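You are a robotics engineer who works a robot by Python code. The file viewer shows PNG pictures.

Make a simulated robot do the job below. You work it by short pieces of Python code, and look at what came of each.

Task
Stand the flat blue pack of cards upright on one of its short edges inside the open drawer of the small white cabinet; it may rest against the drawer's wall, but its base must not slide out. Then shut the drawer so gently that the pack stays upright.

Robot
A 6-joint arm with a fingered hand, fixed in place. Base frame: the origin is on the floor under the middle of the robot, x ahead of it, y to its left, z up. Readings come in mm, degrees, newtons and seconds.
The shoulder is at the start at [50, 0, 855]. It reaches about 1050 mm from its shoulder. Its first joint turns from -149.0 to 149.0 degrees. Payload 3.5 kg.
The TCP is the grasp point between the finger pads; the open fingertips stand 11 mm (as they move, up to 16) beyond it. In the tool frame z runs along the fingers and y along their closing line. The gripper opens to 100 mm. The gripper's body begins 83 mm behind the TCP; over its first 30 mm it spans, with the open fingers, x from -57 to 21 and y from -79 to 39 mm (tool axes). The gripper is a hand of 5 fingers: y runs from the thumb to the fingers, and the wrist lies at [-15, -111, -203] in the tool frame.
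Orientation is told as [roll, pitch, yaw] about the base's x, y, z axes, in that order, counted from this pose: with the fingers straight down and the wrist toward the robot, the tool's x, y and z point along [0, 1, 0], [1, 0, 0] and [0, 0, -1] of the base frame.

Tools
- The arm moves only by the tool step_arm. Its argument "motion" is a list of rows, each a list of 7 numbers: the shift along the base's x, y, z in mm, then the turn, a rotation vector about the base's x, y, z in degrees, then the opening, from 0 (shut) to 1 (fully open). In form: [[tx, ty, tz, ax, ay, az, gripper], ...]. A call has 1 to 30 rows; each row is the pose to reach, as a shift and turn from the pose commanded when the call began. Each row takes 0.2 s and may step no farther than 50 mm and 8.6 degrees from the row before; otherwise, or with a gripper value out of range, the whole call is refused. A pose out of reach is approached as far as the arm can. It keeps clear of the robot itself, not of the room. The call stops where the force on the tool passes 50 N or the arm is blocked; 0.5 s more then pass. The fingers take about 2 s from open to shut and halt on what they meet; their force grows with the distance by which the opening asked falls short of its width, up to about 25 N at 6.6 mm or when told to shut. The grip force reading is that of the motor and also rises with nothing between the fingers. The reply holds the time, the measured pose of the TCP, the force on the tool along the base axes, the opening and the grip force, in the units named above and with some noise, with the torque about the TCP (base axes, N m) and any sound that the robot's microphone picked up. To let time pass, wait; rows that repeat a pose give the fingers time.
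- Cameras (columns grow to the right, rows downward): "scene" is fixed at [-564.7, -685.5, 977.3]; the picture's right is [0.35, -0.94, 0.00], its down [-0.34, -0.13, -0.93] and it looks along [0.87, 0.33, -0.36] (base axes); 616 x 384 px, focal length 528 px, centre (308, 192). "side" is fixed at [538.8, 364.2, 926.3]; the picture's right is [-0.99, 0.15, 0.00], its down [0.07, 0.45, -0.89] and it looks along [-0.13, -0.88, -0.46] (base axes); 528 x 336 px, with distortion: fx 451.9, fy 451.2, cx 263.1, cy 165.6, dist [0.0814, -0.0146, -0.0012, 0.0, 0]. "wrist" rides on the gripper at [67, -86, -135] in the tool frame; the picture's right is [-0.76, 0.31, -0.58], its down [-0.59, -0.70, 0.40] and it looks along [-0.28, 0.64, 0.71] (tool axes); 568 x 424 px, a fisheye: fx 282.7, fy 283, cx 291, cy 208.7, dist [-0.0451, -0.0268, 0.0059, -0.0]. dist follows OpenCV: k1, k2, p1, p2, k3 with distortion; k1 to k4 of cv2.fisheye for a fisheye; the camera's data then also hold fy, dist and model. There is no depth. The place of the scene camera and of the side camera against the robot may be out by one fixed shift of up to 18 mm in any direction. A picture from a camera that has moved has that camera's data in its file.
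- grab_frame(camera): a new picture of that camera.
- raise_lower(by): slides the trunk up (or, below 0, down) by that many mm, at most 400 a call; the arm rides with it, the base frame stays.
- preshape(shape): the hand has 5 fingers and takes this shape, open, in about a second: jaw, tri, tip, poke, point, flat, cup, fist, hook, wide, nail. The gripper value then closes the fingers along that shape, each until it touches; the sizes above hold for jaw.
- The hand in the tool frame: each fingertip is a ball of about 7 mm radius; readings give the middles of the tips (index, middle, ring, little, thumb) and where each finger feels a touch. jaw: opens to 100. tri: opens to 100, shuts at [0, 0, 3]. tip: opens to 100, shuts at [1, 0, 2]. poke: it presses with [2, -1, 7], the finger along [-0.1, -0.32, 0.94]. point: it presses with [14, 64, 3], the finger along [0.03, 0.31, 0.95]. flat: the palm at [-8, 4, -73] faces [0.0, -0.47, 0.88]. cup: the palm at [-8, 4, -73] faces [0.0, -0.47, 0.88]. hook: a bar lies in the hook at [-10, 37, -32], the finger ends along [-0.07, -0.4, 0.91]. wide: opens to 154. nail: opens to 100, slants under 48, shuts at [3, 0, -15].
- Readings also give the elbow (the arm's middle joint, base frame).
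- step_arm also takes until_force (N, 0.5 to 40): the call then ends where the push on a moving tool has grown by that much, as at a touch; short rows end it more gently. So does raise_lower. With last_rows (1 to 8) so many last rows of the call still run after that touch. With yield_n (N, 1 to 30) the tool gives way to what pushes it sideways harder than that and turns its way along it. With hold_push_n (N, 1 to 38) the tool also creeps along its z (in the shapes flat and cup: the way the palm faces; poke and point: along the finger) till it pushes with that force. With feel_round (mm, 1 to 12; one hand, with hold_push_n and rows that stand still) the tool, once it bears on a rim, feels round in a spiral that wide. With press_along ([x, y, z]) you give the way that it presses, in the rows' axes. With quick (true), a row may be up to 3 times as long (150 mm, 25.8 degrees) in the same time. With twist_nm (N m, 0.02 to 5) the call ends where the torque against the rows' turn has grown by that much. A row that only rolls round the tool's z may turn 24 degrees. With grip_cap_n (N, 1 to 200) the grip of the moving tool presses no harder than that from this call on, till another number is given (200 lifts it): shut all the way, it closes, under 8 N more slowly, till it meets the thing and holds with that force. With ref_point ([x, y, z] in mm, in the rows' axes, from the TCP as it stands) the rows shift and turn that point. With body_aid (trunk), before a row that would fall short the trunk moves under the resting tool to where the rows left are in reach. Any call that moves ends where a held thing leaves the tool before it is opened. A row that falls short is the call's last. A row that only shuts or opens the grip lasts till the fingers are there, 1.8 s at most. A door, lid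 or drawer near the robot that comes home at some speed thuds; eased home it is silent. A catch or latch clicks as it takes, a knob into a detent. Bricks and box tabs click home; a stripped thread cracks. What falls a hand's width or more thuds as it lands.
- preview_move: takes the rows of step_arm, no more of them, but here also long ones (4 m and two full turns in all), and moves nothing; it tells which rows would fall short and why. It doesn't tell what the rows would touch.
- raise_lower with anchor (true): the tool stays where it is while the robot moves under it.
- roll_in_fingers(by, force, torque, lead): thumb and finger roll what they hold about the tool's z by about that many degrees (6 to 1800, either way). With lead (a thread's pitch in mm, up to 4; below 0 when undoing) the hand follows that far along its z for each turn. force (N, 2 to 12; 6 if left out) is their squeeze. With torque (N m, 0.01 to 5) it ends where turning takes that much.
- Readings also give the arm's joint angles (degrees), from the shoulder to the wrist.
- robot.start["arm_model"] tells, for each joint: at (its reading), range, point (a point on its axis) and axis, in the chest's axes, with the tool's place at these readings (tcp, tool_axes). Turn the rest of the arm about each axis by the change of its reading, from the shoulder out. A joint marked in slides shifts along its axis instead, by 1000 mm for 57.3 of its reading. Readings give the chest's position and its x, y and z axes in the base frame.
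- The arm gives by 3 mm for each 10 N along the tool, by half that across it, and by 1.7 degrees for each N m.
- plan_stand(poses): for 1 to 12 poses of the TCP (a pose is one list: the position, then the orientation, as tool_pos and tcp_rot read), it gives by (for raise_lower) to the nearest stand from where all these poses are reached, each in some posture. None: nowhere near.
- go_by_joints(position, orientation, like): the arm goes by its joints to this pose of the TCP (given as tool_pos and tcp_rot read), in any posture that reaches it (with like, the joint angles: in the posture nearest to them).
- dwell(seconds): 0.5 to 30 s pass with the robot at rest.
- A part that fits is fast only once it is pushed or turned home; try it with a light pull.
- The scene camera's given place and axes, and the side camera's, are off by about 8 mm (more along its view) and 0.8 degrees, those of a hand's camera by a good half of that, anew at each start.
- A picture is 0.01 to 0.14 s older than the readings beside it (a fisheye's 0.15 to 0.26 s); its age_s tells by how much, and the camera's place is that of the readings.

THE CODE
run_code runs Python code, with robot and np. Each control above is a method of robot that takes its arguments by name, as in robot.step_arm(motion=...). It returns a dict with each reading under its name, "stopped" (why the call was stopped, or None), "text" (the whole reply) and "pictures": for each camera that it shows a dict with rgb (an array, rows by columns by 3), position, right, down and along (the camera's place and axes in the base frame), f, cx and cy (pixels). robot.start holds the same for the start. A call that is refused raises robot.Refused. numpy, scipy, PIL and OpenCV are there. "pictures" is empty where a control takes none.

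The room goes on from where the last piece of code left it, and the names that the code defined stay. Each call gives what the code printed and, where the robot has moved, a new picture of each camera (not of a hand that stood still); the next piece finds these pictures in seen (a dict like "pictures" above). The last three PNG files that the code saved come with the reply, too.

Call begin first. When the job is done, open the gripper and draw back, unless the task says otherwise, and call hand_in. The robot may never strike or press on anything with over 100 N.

Request:
begin()

```text
The code runs in /workdir/runs/start0.
time_s: 0.0
tool_pos: [351.6, -447.5, 719.3]
tcp_rot: [0.1, 0.0, 0.0]
ft_force: [-0.5, -0.6, 0.5]
wrist_torque: [0.05, 0.0, -0.01]
finger_gap: 100.0
gripper_force: 0.1
shape: jaw
fingertips: [[5.8, 54.9, 0.1], [-11.2, 57.1, 3.5], [-28.7, 56.3, 0.6], [-43.0, 53.2, -20.6], [0.1, -57.4, 2.5]]
joint angles: [67.6, 97.7, 0.0, 1.4, 34.1, -83.1, -67.4]
elbow: [202.6, -372.6, 909.2]
trunk travel left (down, up): [-350.0, 360.0]
chest position: [-0.3, 0.1, 855.1]
chest axes: [[1.0, 0.0002, 0.0001], [-0.0002, 1.0, 0.0004], [-0.0001, -0.0004, 1.0]]
at 0 s; pictures: scene, wrist, side
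```

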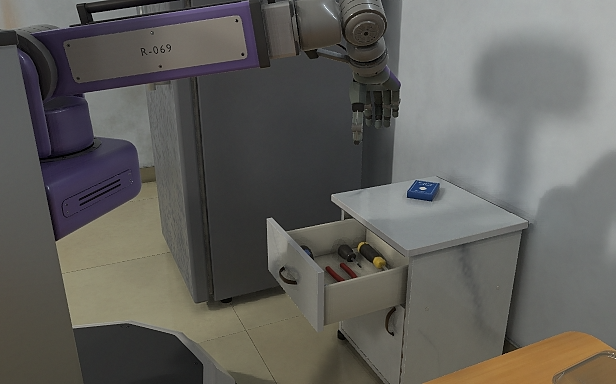

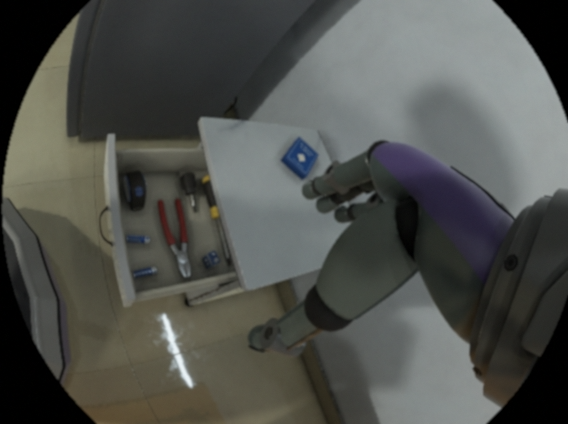

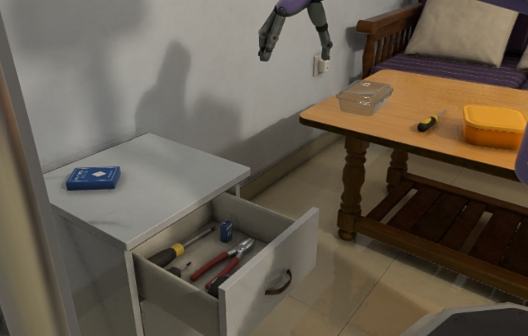

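```python
from PIL import Image
import cv2
print({k:v for k,v in robot.start.items() if k not in('pictures','text')})
for n,p in robot.start['pictures'].items():
    print(n,{k:v for k,v in p.items() if k!='rgb'})
def crop(p,box,s,name):
    im=Image.fromarray(p['rgb']).crop(box)
    im=im.resize((im.width*s,im.height*s),Image.BICUBIC); im.save(name)
P=robot.start['pictures']
crop(P['scene'],(250,160,550,384),4,'a.png')
crop(P['side'],(30,110,340,336),4,'b.png')
crop(P['wrist'],(80,100,350,330),4,'c.png')
```

```text
{'stopped': None, 'time_s': 0.0, 'tool_pos': [351.6, -447.5, 719.3], 'tcp_rot': [0.1, 0.0, 0.0], 'ft_force': [-0.5, -0.6, 0.5], 'wrist_torque': [0.05, 0.0, -0.01], 'finger_gap': 100.0, 'gripper_force': 0.1, 'shape': 'jaw', 'fingertips': [[5.8, 54.9, 0.1], [-11.2, 57.1, 3.5], [-28.7, 56.3, 0.6], [-43.0, 53.2, -20.6], [0.1, -57.4, 2.5]], 'joint angles': [67.6, 97.7, 0.0, 1.4, 34.1, -83.1, -67.4], 'elbow': [202.6, -372.6, 909.2], 'trunk travel left (down, up)': [-350.0, 360.0], 'chest position': [-0.3, 0.1, 855.1], 'chest axes': [[1.0, 0.0002, 0.0001], [-0.0002, 1.0, 0.0004], [-0.0001, -0.0004, 1.0]], 'arm_model': {'at': [67.61, 97.69, 0.0, 1.39, 34.07, -83.1, -67.38], 'range': [[-147.0, 147.0], [38.0, 138.0], [0.0, 0.0], [0.0, 19.0], [-164.0, 164.0], [-115.0, 115.0], [-172.0, 172.0]], 'point': [[50.1, 0.3, -129.7], [50.1, 0.4, 0.3], [185.9, -329.5, 48.6], [202.6, -370.0, 54.5], [202.6, -370.0, 54.5], [240.4, -461.6, 68.0], [279.5, -461.7, 16.0]], 'axis': [[-0.0001, -0.0004, -1.0], [-0.9246, -0.3808, 0.0002], [0.0, 0.0, 0.0], [0.3774, -0.9163, 0.1342], [0.3774, -0.9163, 0.1342], [-0.7375, -0.385, -0.5549], [0.6014, -0.0003, -0.799]], 'slides': [False, False, False, True, False, False, False], 'tcp': [351.5, -446.7, -135.1], 'tool_axes': [[-0.0001, 1.0, -0.0005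], [1.0, 0.0001, -0.0005], [-0.0005, -0.0005, -1.0]]}}
scene {'position': array([-564.7, -685.5,  977.3]), 'right': array([ 0.3497, -0.9369,  0.    ]), 'down': array([-0.339 , -0.1265, -0.9322]), 'along': array([ 0.8734,  0.326 , -0.3619]), 'f': 527.5, 'cx': 308.0, 'cy': 192.0, 'age_s': 0.019}
wrist {'position': array([ 265.2, -382.3,  853.9]), 'right': array([ 0.3068, -0.7579,  0.5756]), 'down': array([-0.7034, -0.588 , -0.3993]), 'along': array([ 0.6412, -0.2824, -0.7135]), 'f': 282.7, 'cx': 291.0, 'cy': 208.7, 'fy': 283.0, 'dist': array([-0.0451, -0.0268,  0.0059, -0.    ]), 'model': 'fisheye', 'age_s': 0.182}
side {'position': array([538.8, 364.2, 926.3]), 'right': array([-0.9888,  0.1492,  0.    ]), 'down': array([ 0.0682,  0.4519, -0.8895]), 'along': array([-0.1327, -0.8795, -0.457 ]), 'f': 451.9, 'cx': 263.1, 'cy': 165.6, 'fy': 451.2, 'dist': array([ 0.0814, -0.0146, -0.0012,  0.    ,  0.    ]), 'model': 'radial', 'age_s': 0.025}
at 0 s; pictures: a.png, b.png, c.png
```

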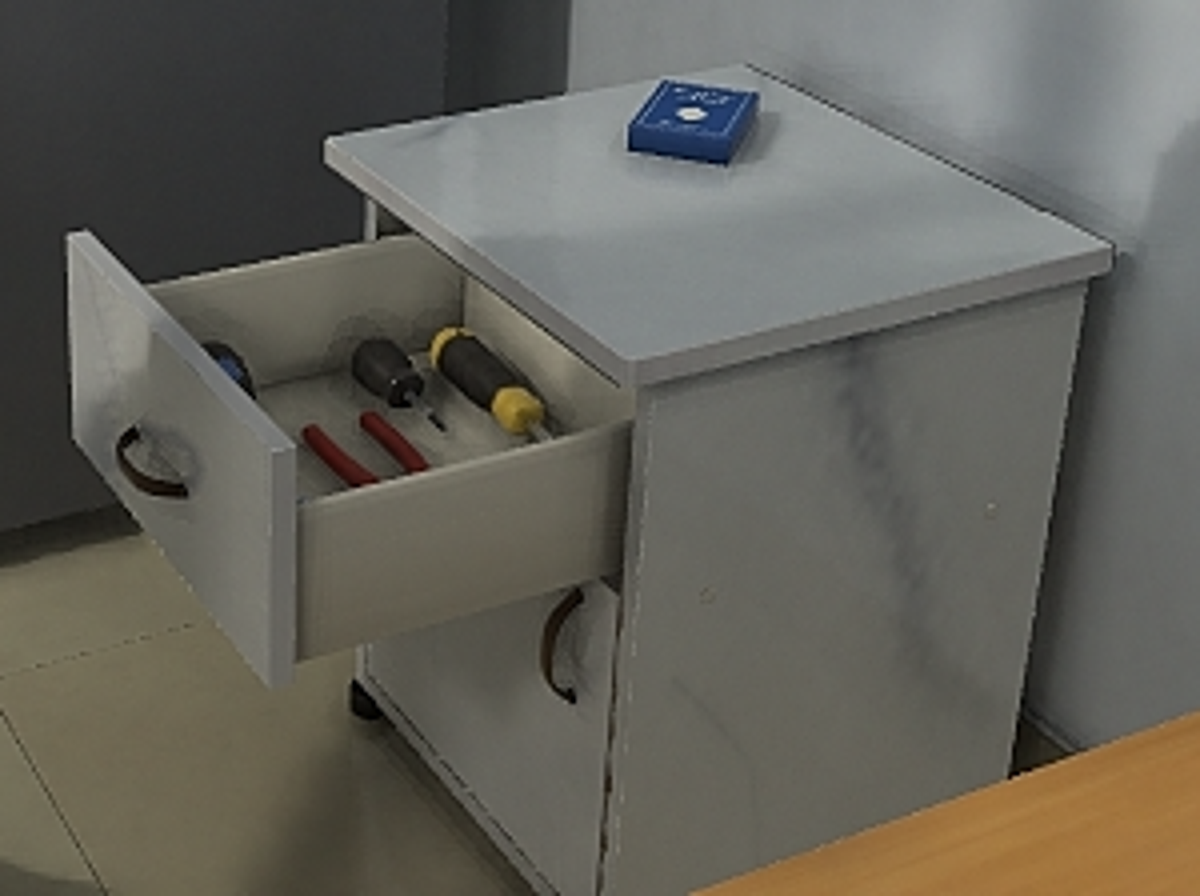

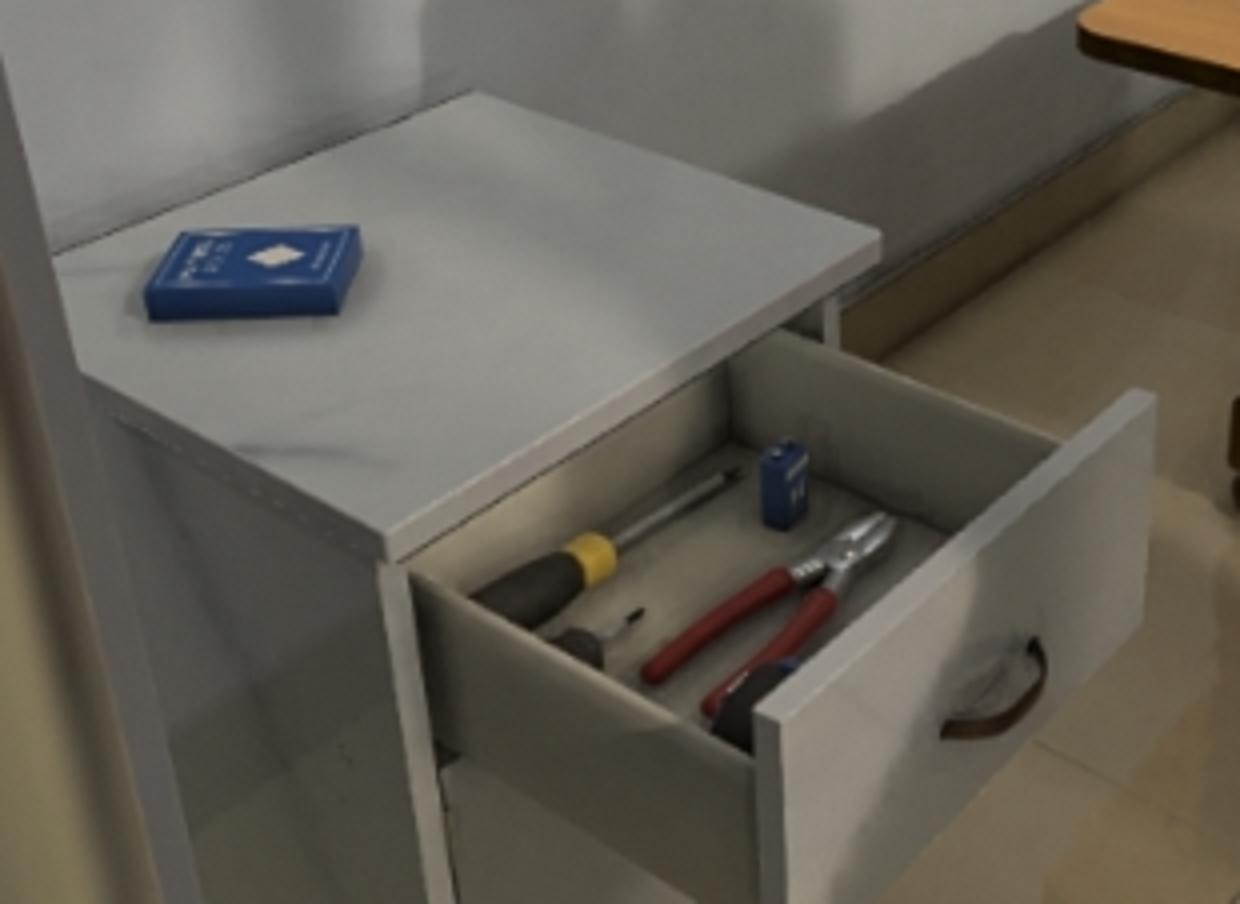

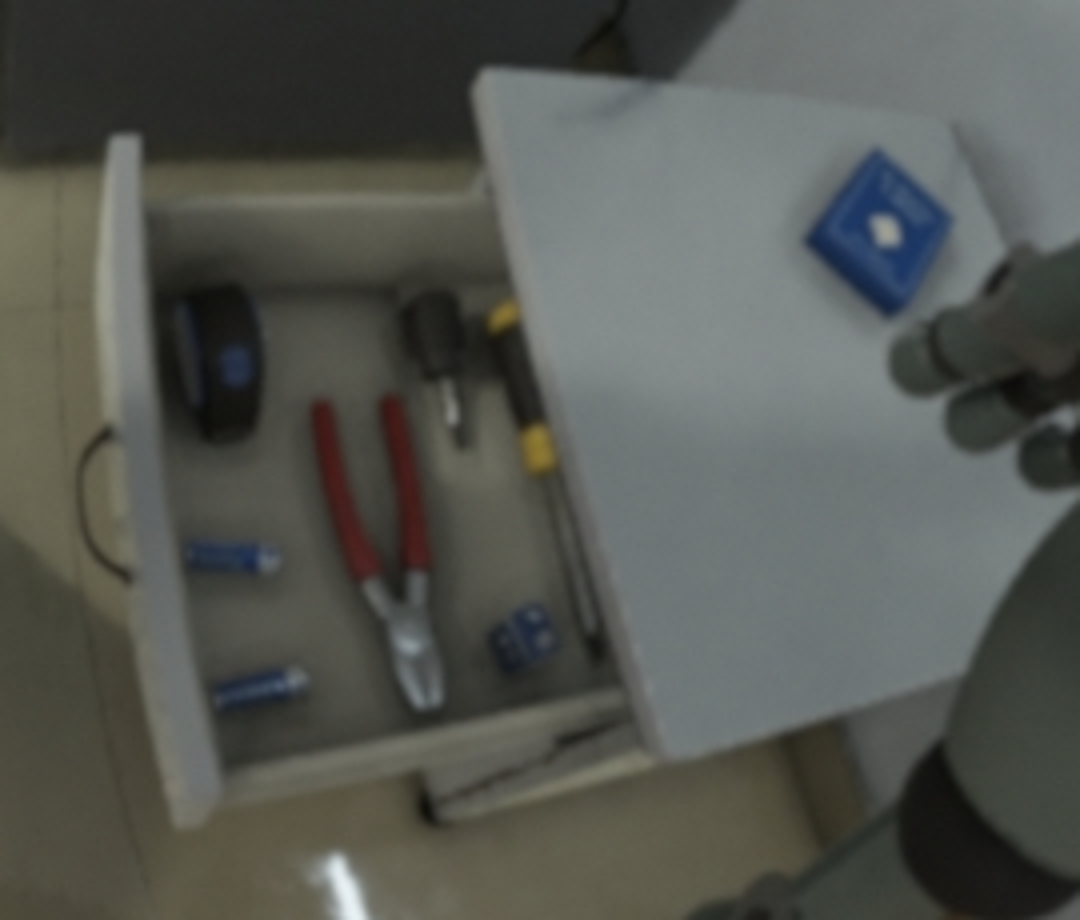

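```python
from scipy.spatial.transform import Rotation as Rot
from scipy.optimize import least_squares
np.set_printoptions(precision=1,suppress=True,linewidth=160)
def KD(p):
    return np.array([[p['f'],0,p['cx']],[0,p.get('fy',p['f']),p['cy']],[0,0,1.]])
def Rc(p): return np.array([p['right'],p['down'],p['along']],float)
def ray(p,uv):
    uv=np.array(uv,float).reshape(1,1,2)
    m=p.get('model')
    if m=='fisheye': xy=cv2.fisheye.undistortPoints(uv,KD(p),np.array(p['dist'],float)).ravel()
    elif m=='radial': xy=cv2.undistortPoints(uv,KD(p),np.array(p['dist'],float)).ravel()
    else: xy=np.array([(uv[0,0,0]-p['cx'])/p['f'],(uv[0,0,1]-p['cy'])/p['f']])
    d=Rc(p).T@np.array([xy[0],xy[1],1]); return np.array(p['position'],float),d/np.linalg.norm(d)
def proj(p,X):
    X=np.atleast_2d(np.array(X,float)); c=(X-p['position'])@Rc(p).T
    m=p.get('model')
    if m=='fisheye':
        r=np.hypot(c[:,0],c[:,1]); th=np.arctan2(r,c[:,2]); k=p['dist']
        td=th*(1+k[0]*th**2+k[1]*th**4+k[2]*th**6+k[3]*th**8)
        s=td/np.maximum(r,1e-9)
        return np.c_[p['cx']+p['f']*s*c[:,0],p['cy']+p['fy']*s*c[:,1]]
    if m=='radial':
        return cv2.projectPoints(c.reshape(-1,1,3),np.zeros(3),np.zeros(3),KD(p),np.array(p['dist'],float))[0].reshape(-1,2)
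    return np.c_[p['cx']+p['f']*c[:,0]/c[:,2],p['cy']+p['f']*c[:,1]/c[:,2]]
def tri(obs):
    A=np.zeros((3,3));b=np.zeros(3);rs=[]
    for p,uv in obs:
        o,d=ray(p,uv);M=np.eye(3)-np.outer(d,d);A+=M;b+=M@o;rs.append((o,M))
    X=np.linalg.solve(A,b)
    return X,np.array([np.linalg.norm(M@(X-o)) for o,M in rs])
def onz(p,uv,z):
    o,d=ray(p,uv); return o+d*(z-o[2])/d[2]
def U(box,s,x,y): return (box[0]+(x+.5)/s-.5,box[1]+(y+.5)/s-.5)
S=lambda x,y:(P['scene'],U((250,160),4,x,y))
D=lambda x,y:(P['side'],U((30,110),4,x,y))
W=lambda x,y:(P['wrist'],U((80,100),4,x,y))
pts={'top FL':[S(326,139),D(387,532),W(487,68)],
'top FR':[S(636,361),D(880,232),W(668,760)],
'top BR':[S(1113,245),D(475,90)],
'top BL':[S(745,64),W(950,120)],
'front top L outer':[S(68,235),D(778,720),W(110,135)],
'front top R outer':[S(274,449),D(1156,396),W(178,828)],
'pack a':[S(629,124),D(340,286),W(808,238)],
'pack b':[S(729,138),D(359,226),W(892,305)],
'pack c':[S(759,92),D(181,231),W(951,217)],
'pack d':[S(664,80),D(146,289),W(877,149)],
'pack a bot':[S(628,150),D(338,315)],
'plier1':[S(309,432),D(712,706),W(322,405)],
'plier2':[S(368,418),D(651,673),W(392,400)],
'handle L':[S(133,431),D(943,732),W(112,433)],
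'handle R':[S(185,491),D(1036,641),W(133,580)],
}
for k,o in pts.items():
    print(k,*tri(o), tri(o[:2])[0])
```

```text
top FL [ 672.  -286.7  461.4] [5.4 1.9 5.2] [ 674.5 -286.5  463.1]
top FR [ 433.3 -531.7  458.5] [7.8 1.1 7.9] [ 435.6 -535.8  459.4]
top BR [ 673.8 -772.7  462.1] [4. 4.] [ 673.8 -772.7  462.1]
top BL [ 906.4 -523.2  463.9] [9.4 9.4] [ 906.4 -523.2  463.9]
front top L outer [ 516.5 -170.8  440.5] [3.8 2.3 4.5] [ 519.4 -170.   441.6]
front top R outer [ 309.9 -377.1  439.8] [6.1 6.3 8.6] [ 317.1 -375.9  439.2]
pack a [ 712.1 -475.3  478.1] [11.2  3.1 12.6] [ 717.3 -477.7  481.9]
pack b [ 711.4 -536.7  478.7] [11.5  2.6 13.7] [ 715.7 -542.3  482.3]
pack c [ 803.2 -545.2  479.6] [10.2  1.1 11. ] [ 806.5 -549.2  482.9]
pack d [ 806.1 -482.9  479.7] [8.8 1.7 9.6] [ 809.6 -485.1  482.8]
pack a bot [ 720.4 -478.2  463.8] [3.9 3.9] [ 720.4 -478.2  463.8]
plier1 [ 543.  -319.6  318.2] [3.9 1.6 3.9] [ 545.3 -320.3  318.4]
plier2 [ 572.1 -348.7  318. ] [4.8 1.8 4.3] [ 574.5 -349.6  318.3]
handle L [ 441.4 -246.   356.5] [3.9 2.6 4.1] [ 444.3 -243.8  357.6]
handle R [ 390.2 -298.6  357.2] [2.7 2.1 1.6] [ 391.4 -297.7  357.5]
at 0 s; pictures: none, as the robot has not moved
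```

```python
R0=np.array([[0,1,0],[1,0,0],[0,0,-1.]]).T
def e2R(e): return Rot.from_euler('xyz',e,degrees=True).as_matrix()@R0
def R2e(R): return Rot.from_matrix(R@R0.T).as_euler('xyz',degrees=True)
st={'r':robot.start,'g':1.0}
def upd(r,show=True):
    st['r']=r
    if show:
        print({k:r.get(k) for k in ('stopped','time_s','tool_pos','tcp_rot','ft_force','wrist_torque','finger_gap','gripper_force','joint angles','trunk travel left (down, up)')})
    return r
def cur(): return np.array(st['r']['tool_pos'],float),e2R(st['r']['tcp_rot'])
def rows_to(p,R=None,g=None,step=30,astep=6,hold=0):
    p0,Rr=cur()
    if g is None: g=st['g']
    dp=np.array(p,float)-p0
    rv=np.zeros(3) if R is None else Rot.from_matrix(R@Rr.T).as_rotvec(degrees=True)
    n=int(max(1,np.ceil(np.linalg.norm(dp)/step),np.ceil(np.linalg.norm(rv)/astep)))
    rows=[list(dp*i/n)+list(rv*i/n)+[g] for i in range(1,n+1)]
    return rows+[rows[-1]]*hold
def goto(p,R=None,g=None,step=30,astep=6,hold=0,show=True,**kw):
    rows=rows_to(p,R,g,step,astep,hold)
    if g is not None: st['g']=g
    assert len(rows)<=30,len(rows)
    return upd(robot.step_arm(motion=[[float(v) for v in r] for r in rows],**kw),show)
def prev(p,R=None,step=30,astep=6):
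    r=robot.preview_move(motion=[[float(v) for v in r] for r in rows_to(p,R,None,step,astep)]); print(r['text']); return r
r=upd(robot.preshape(shape='tri')); print(r['text'])
a=robot.grab_frame(camera='wrist')['pictures']['wrist']; b=robot.grab_frame(camera='scene')['pictures']['scene'];c=robot.grab_frame(camera='side')['pictures']['side']
Image.fromarray(a['rgb']).save('a.png'); crop(b,(300,0,450,160),4,'b.png')
r=upd(robot.preshape(shape='tip')); print(r['text'])
```

```text
{'stopped': None, 'time_s': 0.9, 'tool_pos': [351.4, -447.6, 719.3], 'tcp_rot': [0.1, 0.0, 0.0], 'ft_force': [0.5, 0.6, 0.3], 'wrist_torque': [-0.03, -0.02, 0.03], 'finger_gap': 99.9, 'gripper_force': 0.1, 'joint angles': [67.6, 97.7, 0.0, 1.4, 34.1, -83.1, -67.4], 'trunk travel left (down, up)': [-350.0, 360.0]}
time_s: 0.9
tool_pos: [351.4, -447.6, 719.3]
tcp_rot: [0.1, 0.0, 0.0]
ft_force: [0.5, 0.6, 0.3]
wrist_torque: [-0.03, -0.02, 0.03]
finger_gap: 99.9
gripper_force: 0.1
shape: tri
fingertips: [[9.0, 55.6, 0.7], [-9.0, 57.2, 4.5], [-24.1, -15.3, -34.4], [-34.3, -14.2, -41.9], [0.1, -57.4, 2.5]]
joint angles: [67.6, 97.7, 0.0, 1.4, 34.1, -83.1, -67.4]
elbow: [202.6, -372.6, 909.2]
trunk travel left (down, up): [-350.0, 360.0]
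chest position: [-0.3, 0.1, 855.1]
chest axes: [[1.0, 0.0, 0.0001], [0.0, 1.0, 0.0004], [-0.0001, -0.0004, 1.0]]
{'stopped': None, 'time_s': 1.8, 'tool_pos': [351.5, -447.6, 719.3], 'tcp_rot': [0.1, 0.0, 0.0], 'ft_force': [-0.4, -0.2, -0.5], 'wrist_torque': [-0.01, -0.02, 0.0], 'finger_gap': 99.9, 'gripper_force': 0.2, 'joint angles': [67.6, 97.7, 0.0, 1.4, 34.1, -83.1, -67.4], 'trunk travel left (down, up)': [-350.0, 360.0]}
time_s: 1.8
tool_pos: [351.5, -447.6, 719.3]
tcp_rot: [0.1, 0.0, 0.0]
ft_force: [-0.4, -0.2, -0.5]
wrist_torque: [-0.01, -0.02, 0.0]
finger_gap: 99.9
gripper_force: 0.2
shape: tip
fingertips: [[1.1, 54.3, -0.6], [-9.0, -9.8, -29.9], [-25.3, -15.6, -39.8], [-32.9, -15.0, -48.1], [0.1, -57.4, 2.5]]
joint angles: [67.6, 97.7, 0.0, 1.4, 34.1, -83.1, -67.4]
elbow: [202.6, -372.6, 909.2]
trunk travel left (down, up): [-350.0, 360.0]
chest position: [-0.3, 0.1, 855.1]
chest axes: [[1.0, 0.0, 0.0001], [0.0, 1.0, 0.0004], [-0.0001, -0.0004, 1.0]]
at 2 s; pictures: scene, wrist, side, a.png, b.png
```

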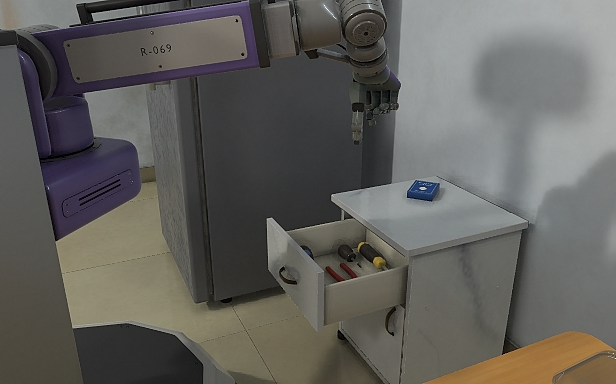

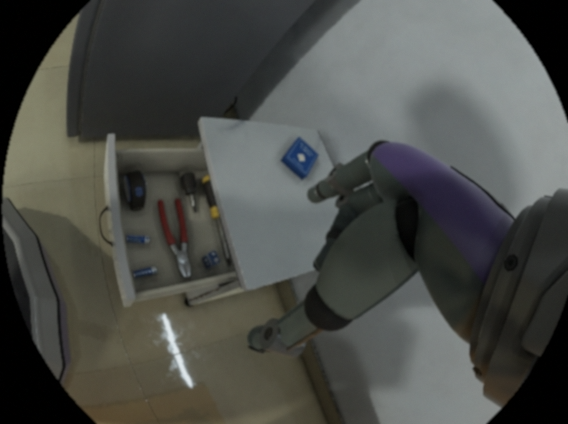

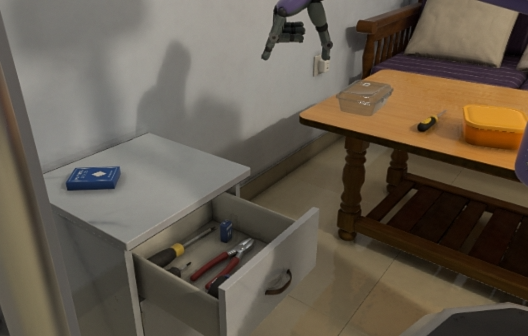

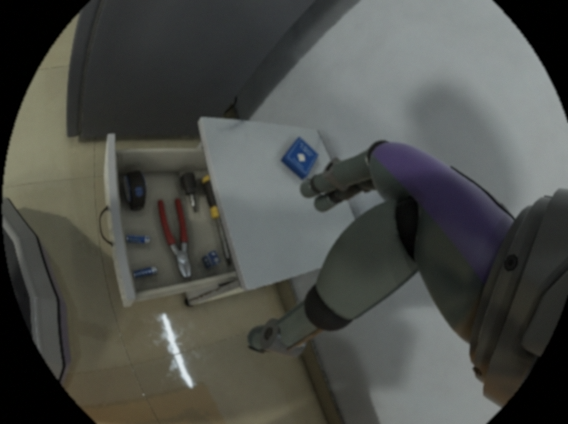

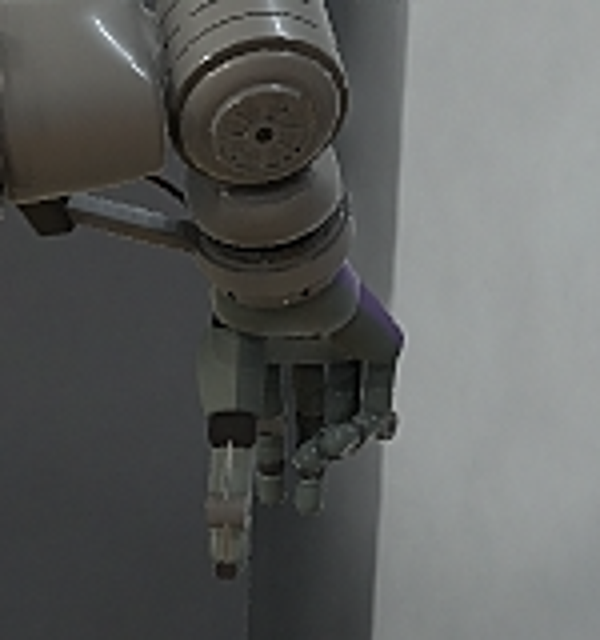

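```python
dC=np.array([0.712,-0.702,0]); sC=np.array([0.702,0.712,0])
def cab(X): X=np.array(X); return np.array([X@dC,X@sC,X[2]])
for k,o in pts.items(): print(k,cab(tri(o)[0]))
X,e=tri([(P['scene'],(208,302)),(P['wrist'],(80,140))]); print('fridge corner',X,e,cab(X))
for uv in [(208,302),(270,290)]:
    for z in (20,40): print(cab(onz(P['scene'],uv,z)))
for uv in [(80,140),(190,140)]:
    for z in (20,40): print(cab(onz(P['wrist'],uv,z)))
print('wall base', cab(onz(P['side'],(300,168),0)),cab(onz(P['side'],(250,198),0)),cab(onz(P['wrist'],(310,370),0)))
print(robot.plan_stand(poses=[[760,-510,470,0,0,0]])['text'])
crop(P['scene'],(0,0,616,384),2,'a.png')
```

```text
top FL [679.7 267.6 461.4]
top FR [681.8 -74.4 458.5]
top BR [1022.2  -77.2  462.1]
top BL [1012.6  263.8  463.9]
front top L outer [487.6 241.  440.5]
front top R outer [485.4 -51.  439.8]
pack a [840.7 161.5 478.1]
pack b [883.3 117.3 478.7]
pack c [954.6 175.7 479.6]
pack d [913.  222.1 479.7]
pack a bot [848.7 165.2 463.8]
plier1 [611.  153.6 318.2]
plier2 [652.1 153.3 318. ]
handle L [487.  134.7 356.5]
handle R [487.4  61.3 357.2]
fridge corner [646.6  90.3  60.9] [8.6 8.6] [397.  518.2  60.9]
[404.9 589.9  20. ]
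[398.1 559.1  40. ]
[614.7 573.   20. ]
[603.5 542.5  40. ]
[401.5 542.9  20. ]
[402.9 527.8  40. ]
[847.2 529.3  20. ]
[837.9 514.5  40. ]
wall base [1041.7 -897.9    0. ] [1065.3 -564.3    0. ] [1057.8 -430.6    0. ]
by: None
at 2 s; pictures: scene, wrist, side, a.png
```

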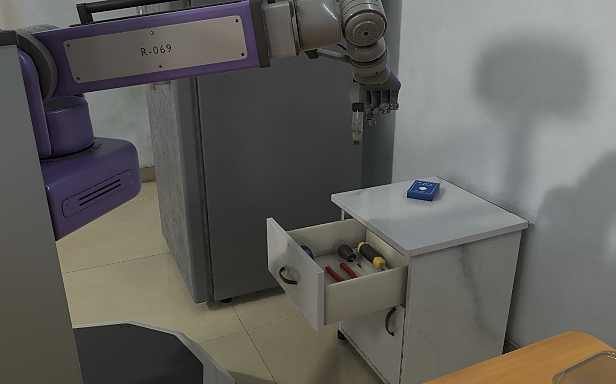

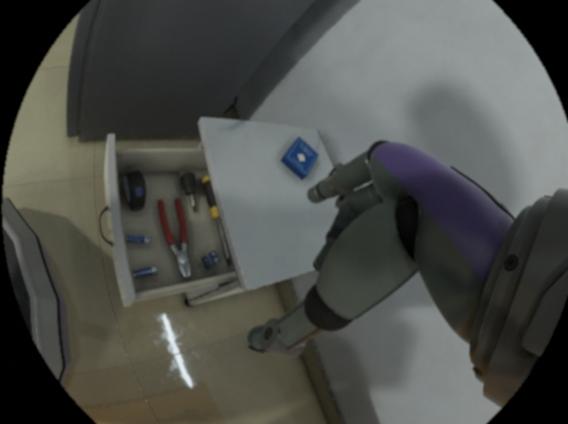

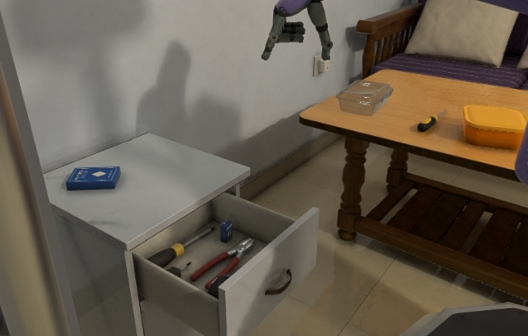

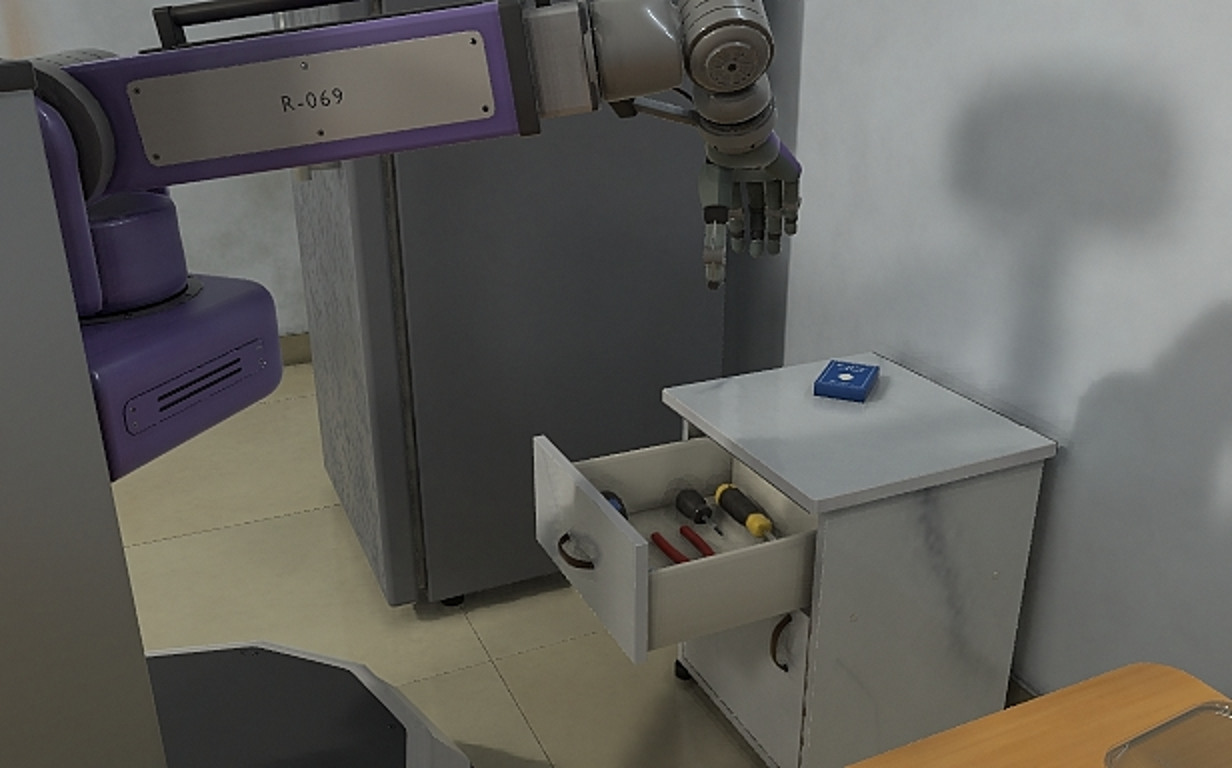

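```python
AM=robot.start['arm_model']
def fk(q,zc=855.1):
    T=np.eye(4)
    for i in range(7):
        ax=np.array(AM['axis'][i]);pt=np.array(AM['point'][i]);dq=q[i]-AM['at'][i]
        M=np.eye(4)
        if np.linalg.norm(ax)<.5: continue
        ax=ax/np.linalg.norm(ax)
        if AM['slides'][i]: M[:3,3]=ax*dq*1000/57.3
        else:
            Rm=Rot.from_rotvec(ax*dq,degrees=True).as_matrix();M[:3,:3]=Rm;M[:3,3]=pt-Rm@pt
        T=T@M
    p=T[:3,:3]@AM['tcp']+T[:3,3]+[0,0,zc]
    return p,T[:3,:3]@np.array(AM['tool_axes']).T
def ik(p,R,q0=None,zc=None):
    if zc is None: zc=st['r']['chest position'][2]
    if q0 is None: q0=st['r']['joint angles']
    idx=[0,1,3,4,5,6]
    def f(x):
        q=np.zeros(7);q[idx]=x;pp,RR=fk(q,zc)
        return np.r_[pp-p,3*Rot.from_matrix(RR@R.T).as_rotvec(degrees=True)]
    s=least_squares(f,np.array(q0,float)[idx]);q=np.zeros(7);q[idx]=s.x
    return q,s.cost
def pose(yaw,tilt):
    # tool y points along base heading yaw; tilt>0 = index side down
    Rz=Rot.from_euler('z',yaw,degrees=True).as_matrix()@R0
    return Rz@Rot.from_euler('y',-tilt,degrees=True).as_matrix()
print(pose(0,30))
for yaw,t in [(0,0),(-94,0),(-94,-25),(86,0),(86,35)]:
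    for zc in (855,700):
        print(yaw,t,zc,ik(np.array([760,-510,472.]),pose(yaw,t),zc=zc))
    print(robot.plan_stand(poses=[[760,-510,472]+list(R2e(pose(yaw,t)))])['text'])
```

```text
[[ 0.   1.   0. ]
 [ 0.9  0.  -0.5]
 [-0.5  0.  -0.9]]
0 0 855 (array([ 41.3,  77.2,   0. ,  19.3,  30.3, -51.9, -54.9]), np.float64(1.4590293815466495e-26))
0 0 700 (array([ 41.3,  88.2,   0. ,  18.2,  26.9, -61.5, -48.6]), np.float64(6.101553921395369e-20))
by: None
-94 0 855 (array([ 29.5,  77.4,   0. ,  19.9, -36.9, -64.7,  76.9]), np.float64(1.939129607998211e-22))
-94 0 700 (array([ 29.5,  88.2,   0. ,  18.8, -34.5, -73.5,  70.1]), np.float64(1.346209895150148e-25))
by: None
-94 -25 855 (array([ 32.4,  74.3,   0. ,  16.1, -34.3, -40.8,  89.7]), np.float64(5.666560382537887e-26))
-94 -25 700 (array([ 32.4,  86. ,   0. ,  14.6, -28.4, -50.8,  81.2]), np.float64(7.782938524052914e-26))
by: -200.0
86 0 855 (array([  40.9,   79.2,    0. ,   27.9,   29.5, -101.9, -126.6]), np.float64(4.870264528489206e-26))
86 0 700 (array([  40.9,   88.5,    0. ,   26.9,   30.8, -109.9, -121.8]), np.float64(6.642956562488369e-22))
by: None
86 35 855 (array([  45.7,   76.3,    0. ,   23.1,   49.3,  -84.4, -152.6]), np.float64(2.6748507225313385e-26))
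86 35 700 (array([  45.7,   86.4,    0. ,   21.7,   49. ,  -91. , -144.9]), np.float64(4.126818158498188e-26))
by: None
at 2 s; pictures: scene, wrist, side
```

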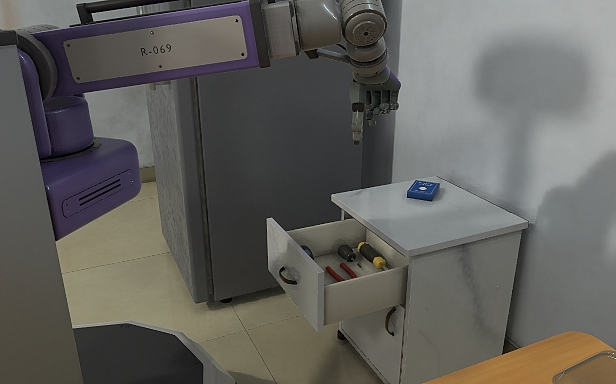

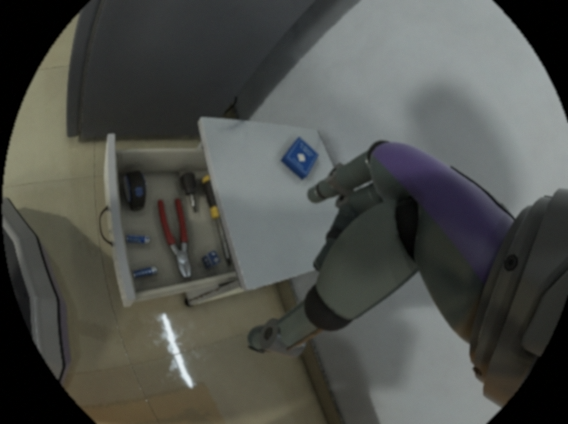

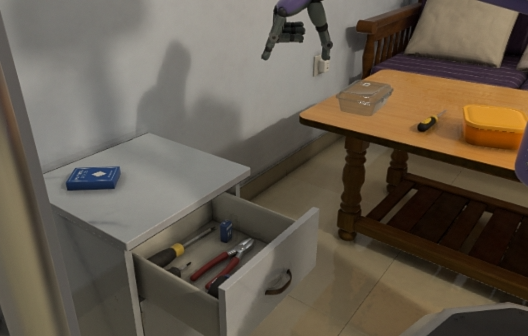

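```python
def B(d,s,z): return d*dC+s*sC+np.array([0,0,z])
views={}
def snap(name,cams=('wrist',)):
    robot.dwell(seconds=0.5)
    for c in cams:
        r=robot.grab_frame(camera=c); p=dict(r['pictures'][c]); p['tcp']=cur(); views[name+'_'+c]=p
    return views[name+'_'+cams[0]]
upd(robot.preshape(shape='tri'),False)
snap('v0',('wrist','scene','side'))
upd(robot.raise_lower(by=60))
p=B(620,40,560);R=pose(-44.6,0)
print(ik(p,R)); prev(p,R)
```

```text
{'stopped': None, 'time_s': 7.1, 'tool_pos': [352.0, -447.0, 778.2], 'tcp_rot': [0.2, 0.0, 0.0], 'ft_force': [0.6, 0.1, 0.1], 'wrist_torque': [0.03, 0.0, 0.01], 'finger_gap': 89.8, 'gripper_force': 0.1, 'joint angles': [67.7, 97.7, 0.0, 1.4, 34.1, -83.2, -67.4], 'trunk travel left (down, up)': [-410.0, 300.0]}
(array([ 45.9,  72.3,   0. ,   1. ,   1.3, -35.3,  -2.1]), np.float64(2.9877803708017384e-22))
would fall short: row 3, 4, 5, 6, 7, 8 (row 3: joint 3 at its end (1 is at the shoulder); short by 9.0 mm and 2.0 degrees; another posture of the arm reaches the last pose; with body_aid the robot looks for a place from which the rows are in reach)
fingertips at the last pose, as now bent (base frame): [[514.0, -439.0, 561.0], [503.0, -453.0, 557.0], [441.0, -413.0, 601.0], [435.0, -420.0, 609.0], [428.0, -366.0, 558.0]]
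at 8 s; pictures: scene, wrist, side
```

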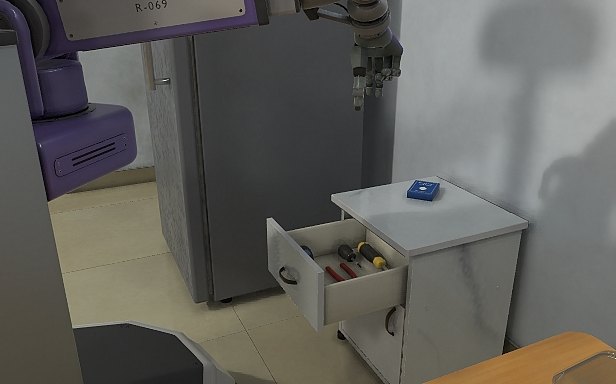

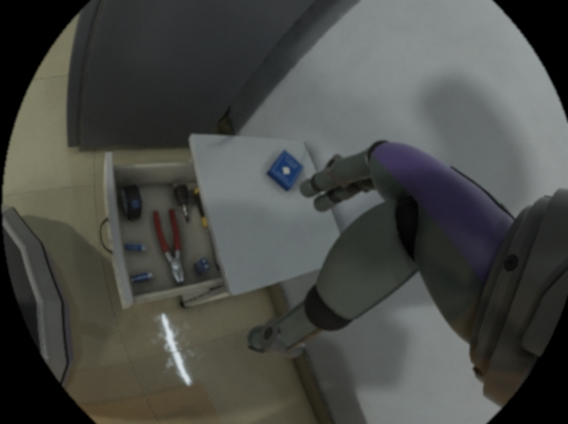

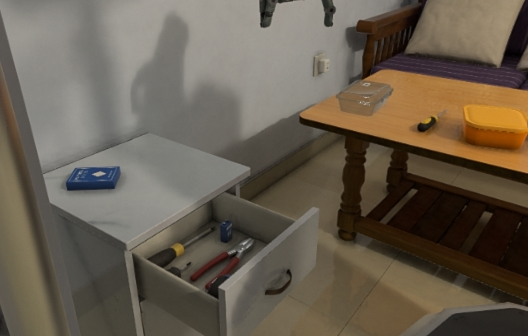

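```python
p=B(730,80,600);R=pose(-44.6,0)
print(ik(p,R)); r=prev(p,R)
if 'fall short' not in r['text'] or 'no row' in r['text'].lower():
    goto(p,R,1.0,step=20); v=snap('v1'); crop(v,(0,0,568,424),2,'a.png')
    print(st['r']['fingertips'])
```

```text
(array([ 41.7,  79.2,   0. ,   6.6,  -2.6, -42.3,   4.2]), np.float64(2.826291667300559e-22))
every row is in reach
fingertips at the last pose, as now bent (base frame): [[621.0, -488.0, 601.0], [610.0, -502.0, 597.0], [547.0, -461.0, 641.0], [542.0, -468.0, 649.0], [534.0, -415.0, 598.0]]
{'stopped': None, 'time_s': 14.6, 'tool_pos': [575.1, -456.2, 600.8], 'tcp_rot': [-0.2, 0.2, -44.4], 'ft_force': [-0.1, 0.1, 0.5], 'wrist_torque': [0.0, 0.01, -0.02], 'finger_gap': 89.8, 'gripper_force': 0.1, 'joint angles': [41.8, 79.3, 0.0, 6.5, -2.6, -42.5, 3.9], 'trunk travel left (down, up)': [-410.0, 300.0]}
[[8.3, 55.5, -0.1], [-8.8, 57.2, 4.0], [-25.3, -15.6, -39.8], [-32.9, -15.0, -48.1], [0.1, -57.4, 2.5]]
at 16 s; pictures: scene, wrist, side, a.png
```

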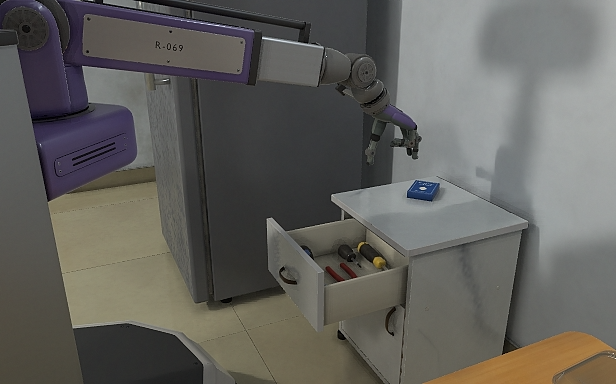

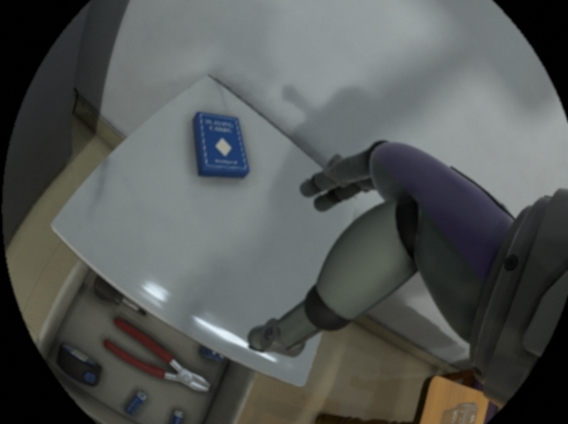

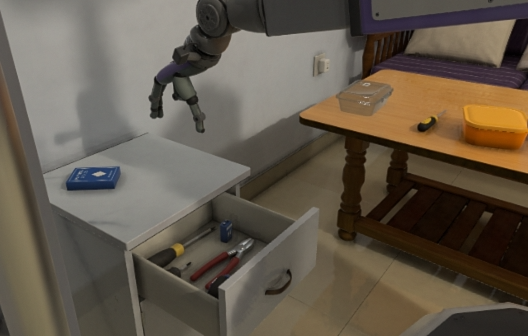

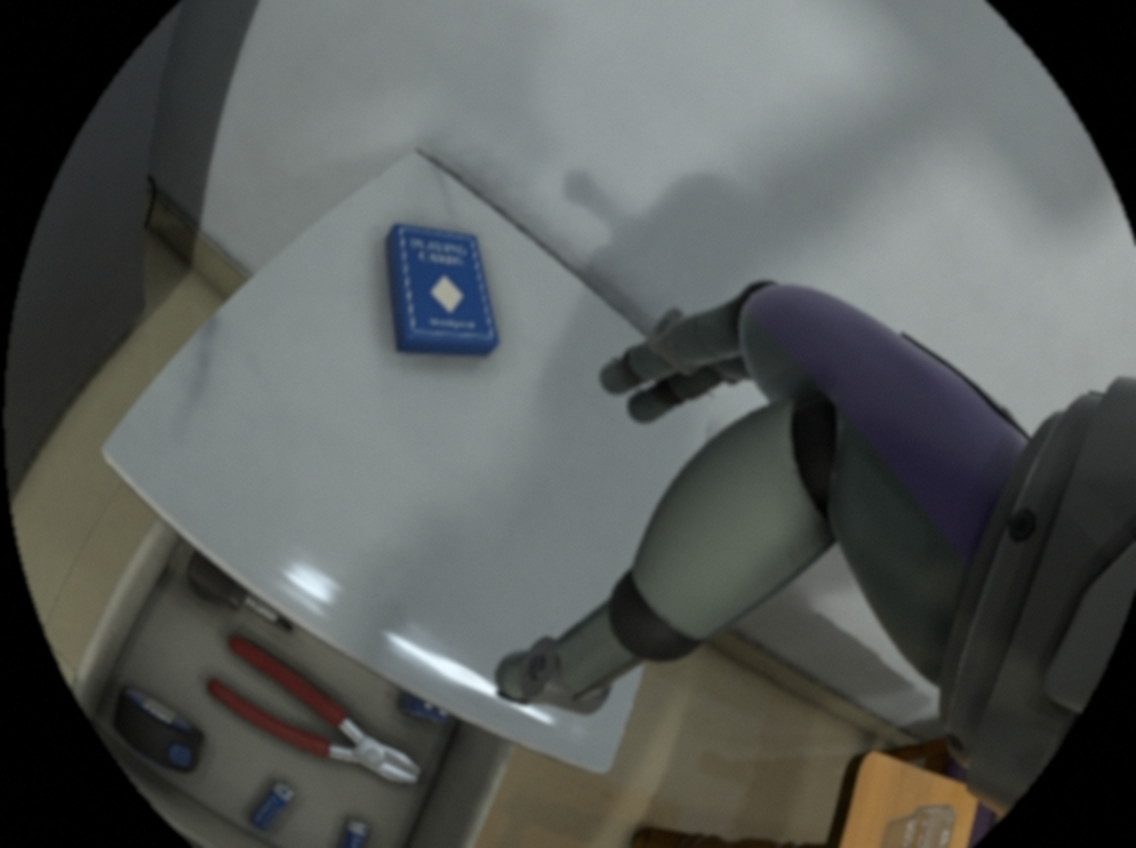

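```python
def pose2(yaw,tilt,nod):
    # nod>0: finger side (tool y) dips down
    return pose(yaw,tilt)@Rot.from_euler('x',nod,degrees=True).as_matrix()
def safe_goto(p,R=None,g=None,**kw):
    rr=robot.preview_move(motion=[[float(v) for v in r] for r in rows_to(p,R,None,kw.get('step',30),kw.get('astep',6))])
    if 'every row is in reach' not in rr['text']:
        print(rr['text']); raise RuntimeError('reach')
    return goto(p,R,g,**kw)
R=pose2(-44.6,0,25); print(R)
safe_goto(B(620,30,530),R,step=20); v=snap('v2'); crop(v,(0,0,568,424),2,'a.png')
safe_goto(B(600,100,500),pose2(-44.6,0,30),step=20); v=snap('v3'); crop(v,(0,0,568,424),2,'b.png')
```

```text
[[ 0.7  0.6 -0.3]
 [ 0.7 -0.6  0.3]
 [ 0.  -0.4 -0.9]]
{'stopped': None, 'time_s': 20.7, 'tool_pos': [462.5, -414.3, 531.0], 'tcp_rot': [-0.2, 24.9, -44.9], 'ft_force': [0.4, -0.1, -0.4], 'wrist_torque': [-0.01, -0.04, 0.0], 'finger_gap': 89.8, 'gripper_force': 0.0, 'joint angles': [46.6, 75.1, 0.0, 6.2, 0.2, -63.0, -1.8], 'trunk travel left (down, up)': [-410.0, 300.0]}
{'stopped': None, 'time_s': 24.9, 'tool_pos': [496.8, -347.2, 499.5], 'tcp_rot': [0.0, 29.8, -44.6], 'ft_force': [0.0, 0.4, 0.5], 'wrist_torque': [-0.04, -0.01, 0.02], 'finger_gap': 89.8, 'gripper_force': 0.1, 'joint angles': [39.5, 72.2, 0.0, 6.8, -0.7, -65.0, 5.5], 'trunk travel left (down, up)': [-410.0, 300.0]}
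at 27 s; pictures: scene, wrist, side, a.png, b.png
```

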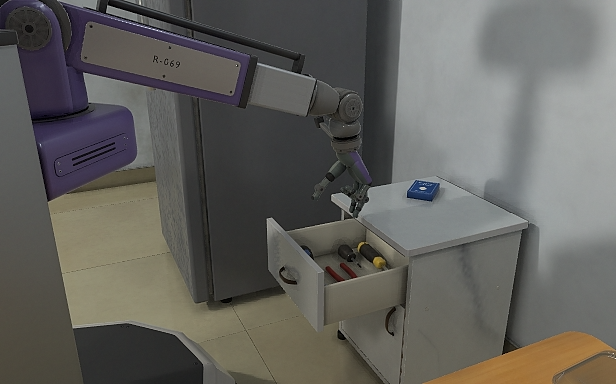

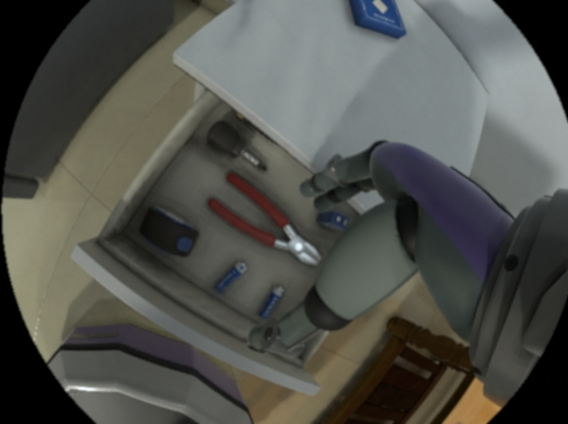

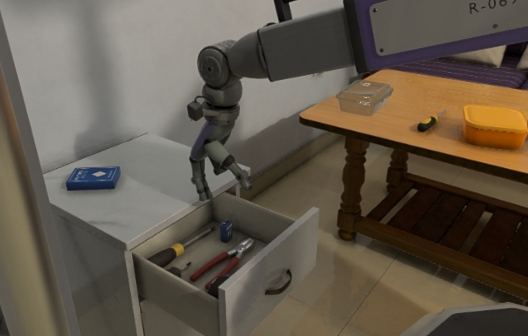

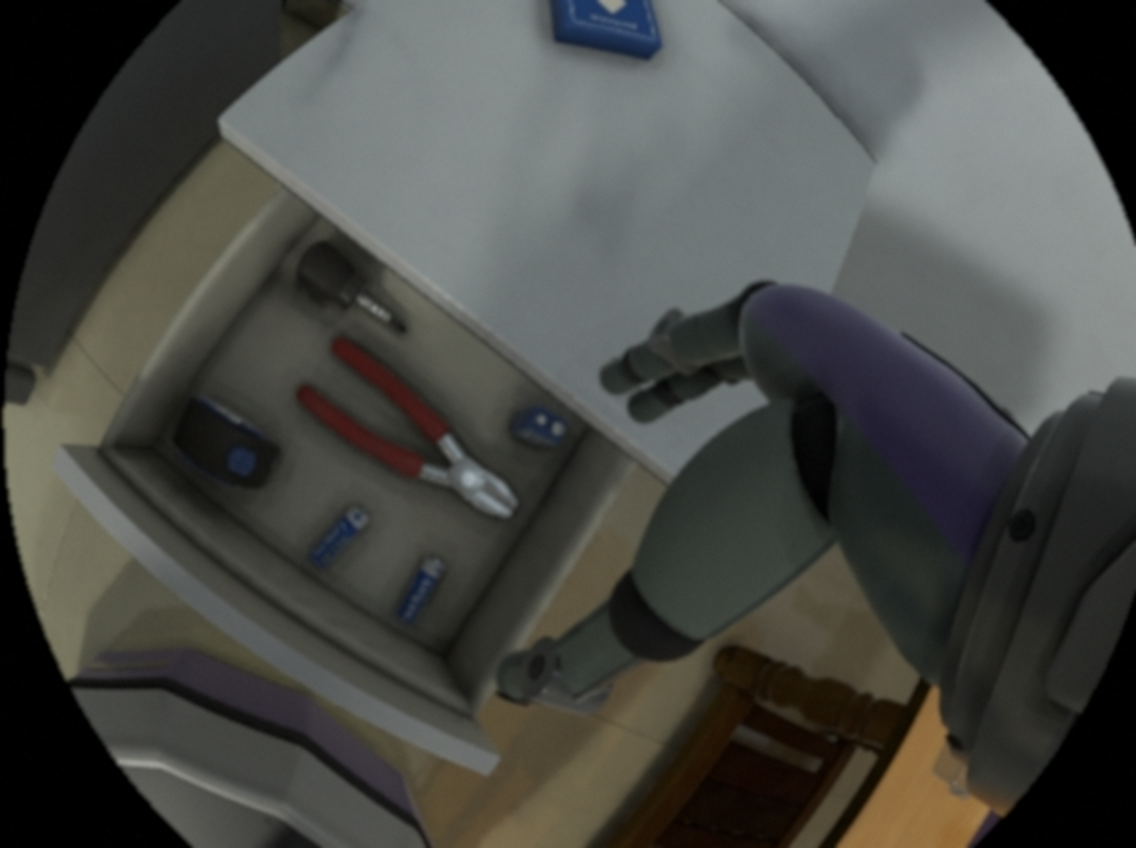

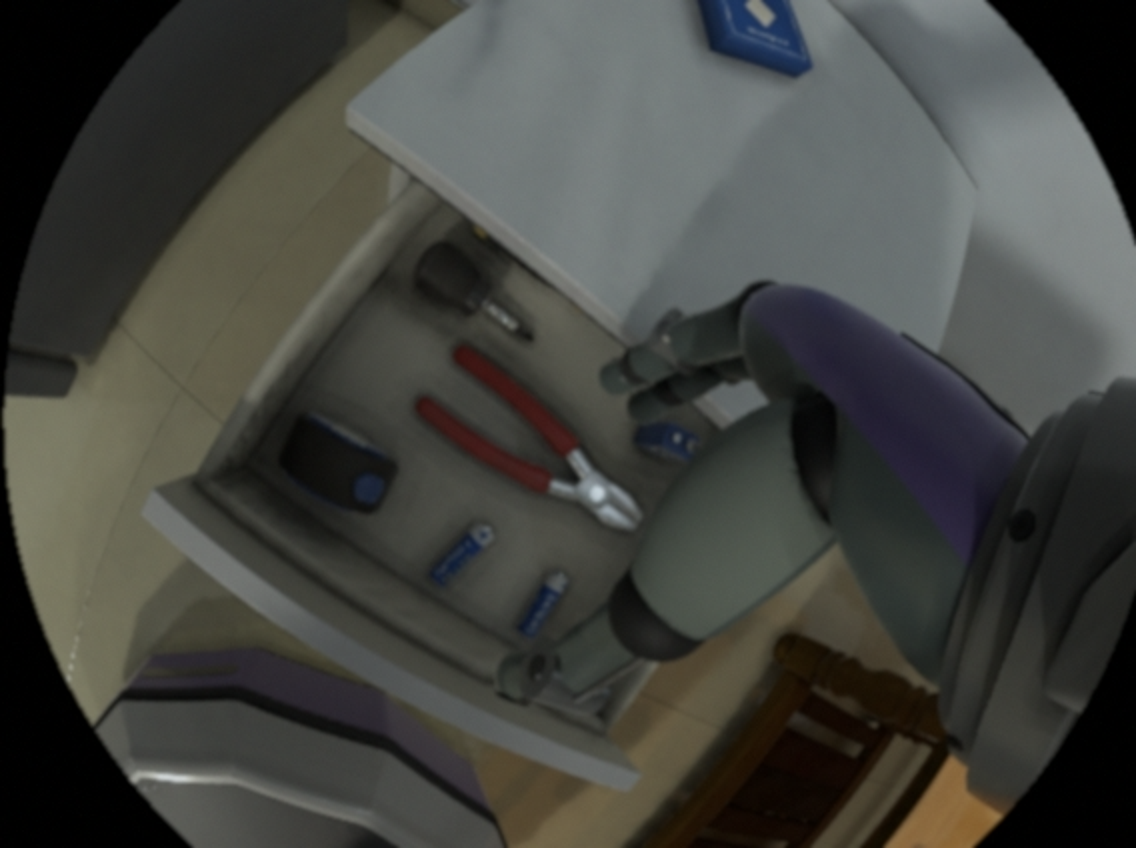

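```python
safe_goto(B(610,110,520),pose2(5,0,20),step=20); v=snap('v4'); crop(v,(0,0,568,424),2,'a.png')
safe_goto(B(640,110,540),pose2(-100,0,20),step=20); v=snap('v5'); crop(v,(0,0,568,424),2,'b.png')
safe_goto(B(800,140,570),pose2(-94,-15,0),step=20); v=snap('v6'); crop(v,(0,0,568,424),2,'c.png')
```

```text
{'stopped': None, 'time_s': 31.2, 'tool_pos': [512.7, -351.9, 521.8], 'tcp_rot': [0.1, 19.9, 5.2], 'ft_force': [-0.2, 0.9, 0.2], 'wrist_torque': [-0.01, 0.0, 0.01], 'finger_gap': 89.8, 'gripper_force': 0.1, 'joint angles': [40.8, 73.8, 0.0, 6.3, 13.9, -62.5, -51.3], 'trunk travel left (down, up)': [-410.0, 300.0]}
{'stopped': None, 'time_s': 37.8, 'tool_pos': [533.5, -371.7, 538.1], 'tcp_rot': [0.0, 20.2, -100.1], 'ft_force': [-0.7, -0.5, -1.0], 'wrist_torque': [0.06, 0.0, -0.01], 'finger_gap': 89.8, 'gripper_force': 0.0, 'joint angles': [35.2, 75.8, 0.0, 6.8, -16.2, -69.2, 69.8], 'trunk travel left (down, up)': [-410.0, 300.0]}
{'stopped': None, 'time_s': 43.0, 'tool_pos': [666.7, -460.4, 572.6], 'tcp_rot': [15.1, 0.0, -93.9], 'ft_force': [-0.5, -0.1, -0.1], 'wrist_torque': [0.03, 0.04, 0.01], 'finger_gap': 89.8, 'gripper_force': 0.0, 'joint angles': [31.8, 77.1, 0.0, 11.0, -33.8, -51.3, 82.6], 'trunk travel left (down, up)': [-410.0, 300.0]}
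at 45 s; pictures: scene, wrist, side, a.png, b.png, c.png
```

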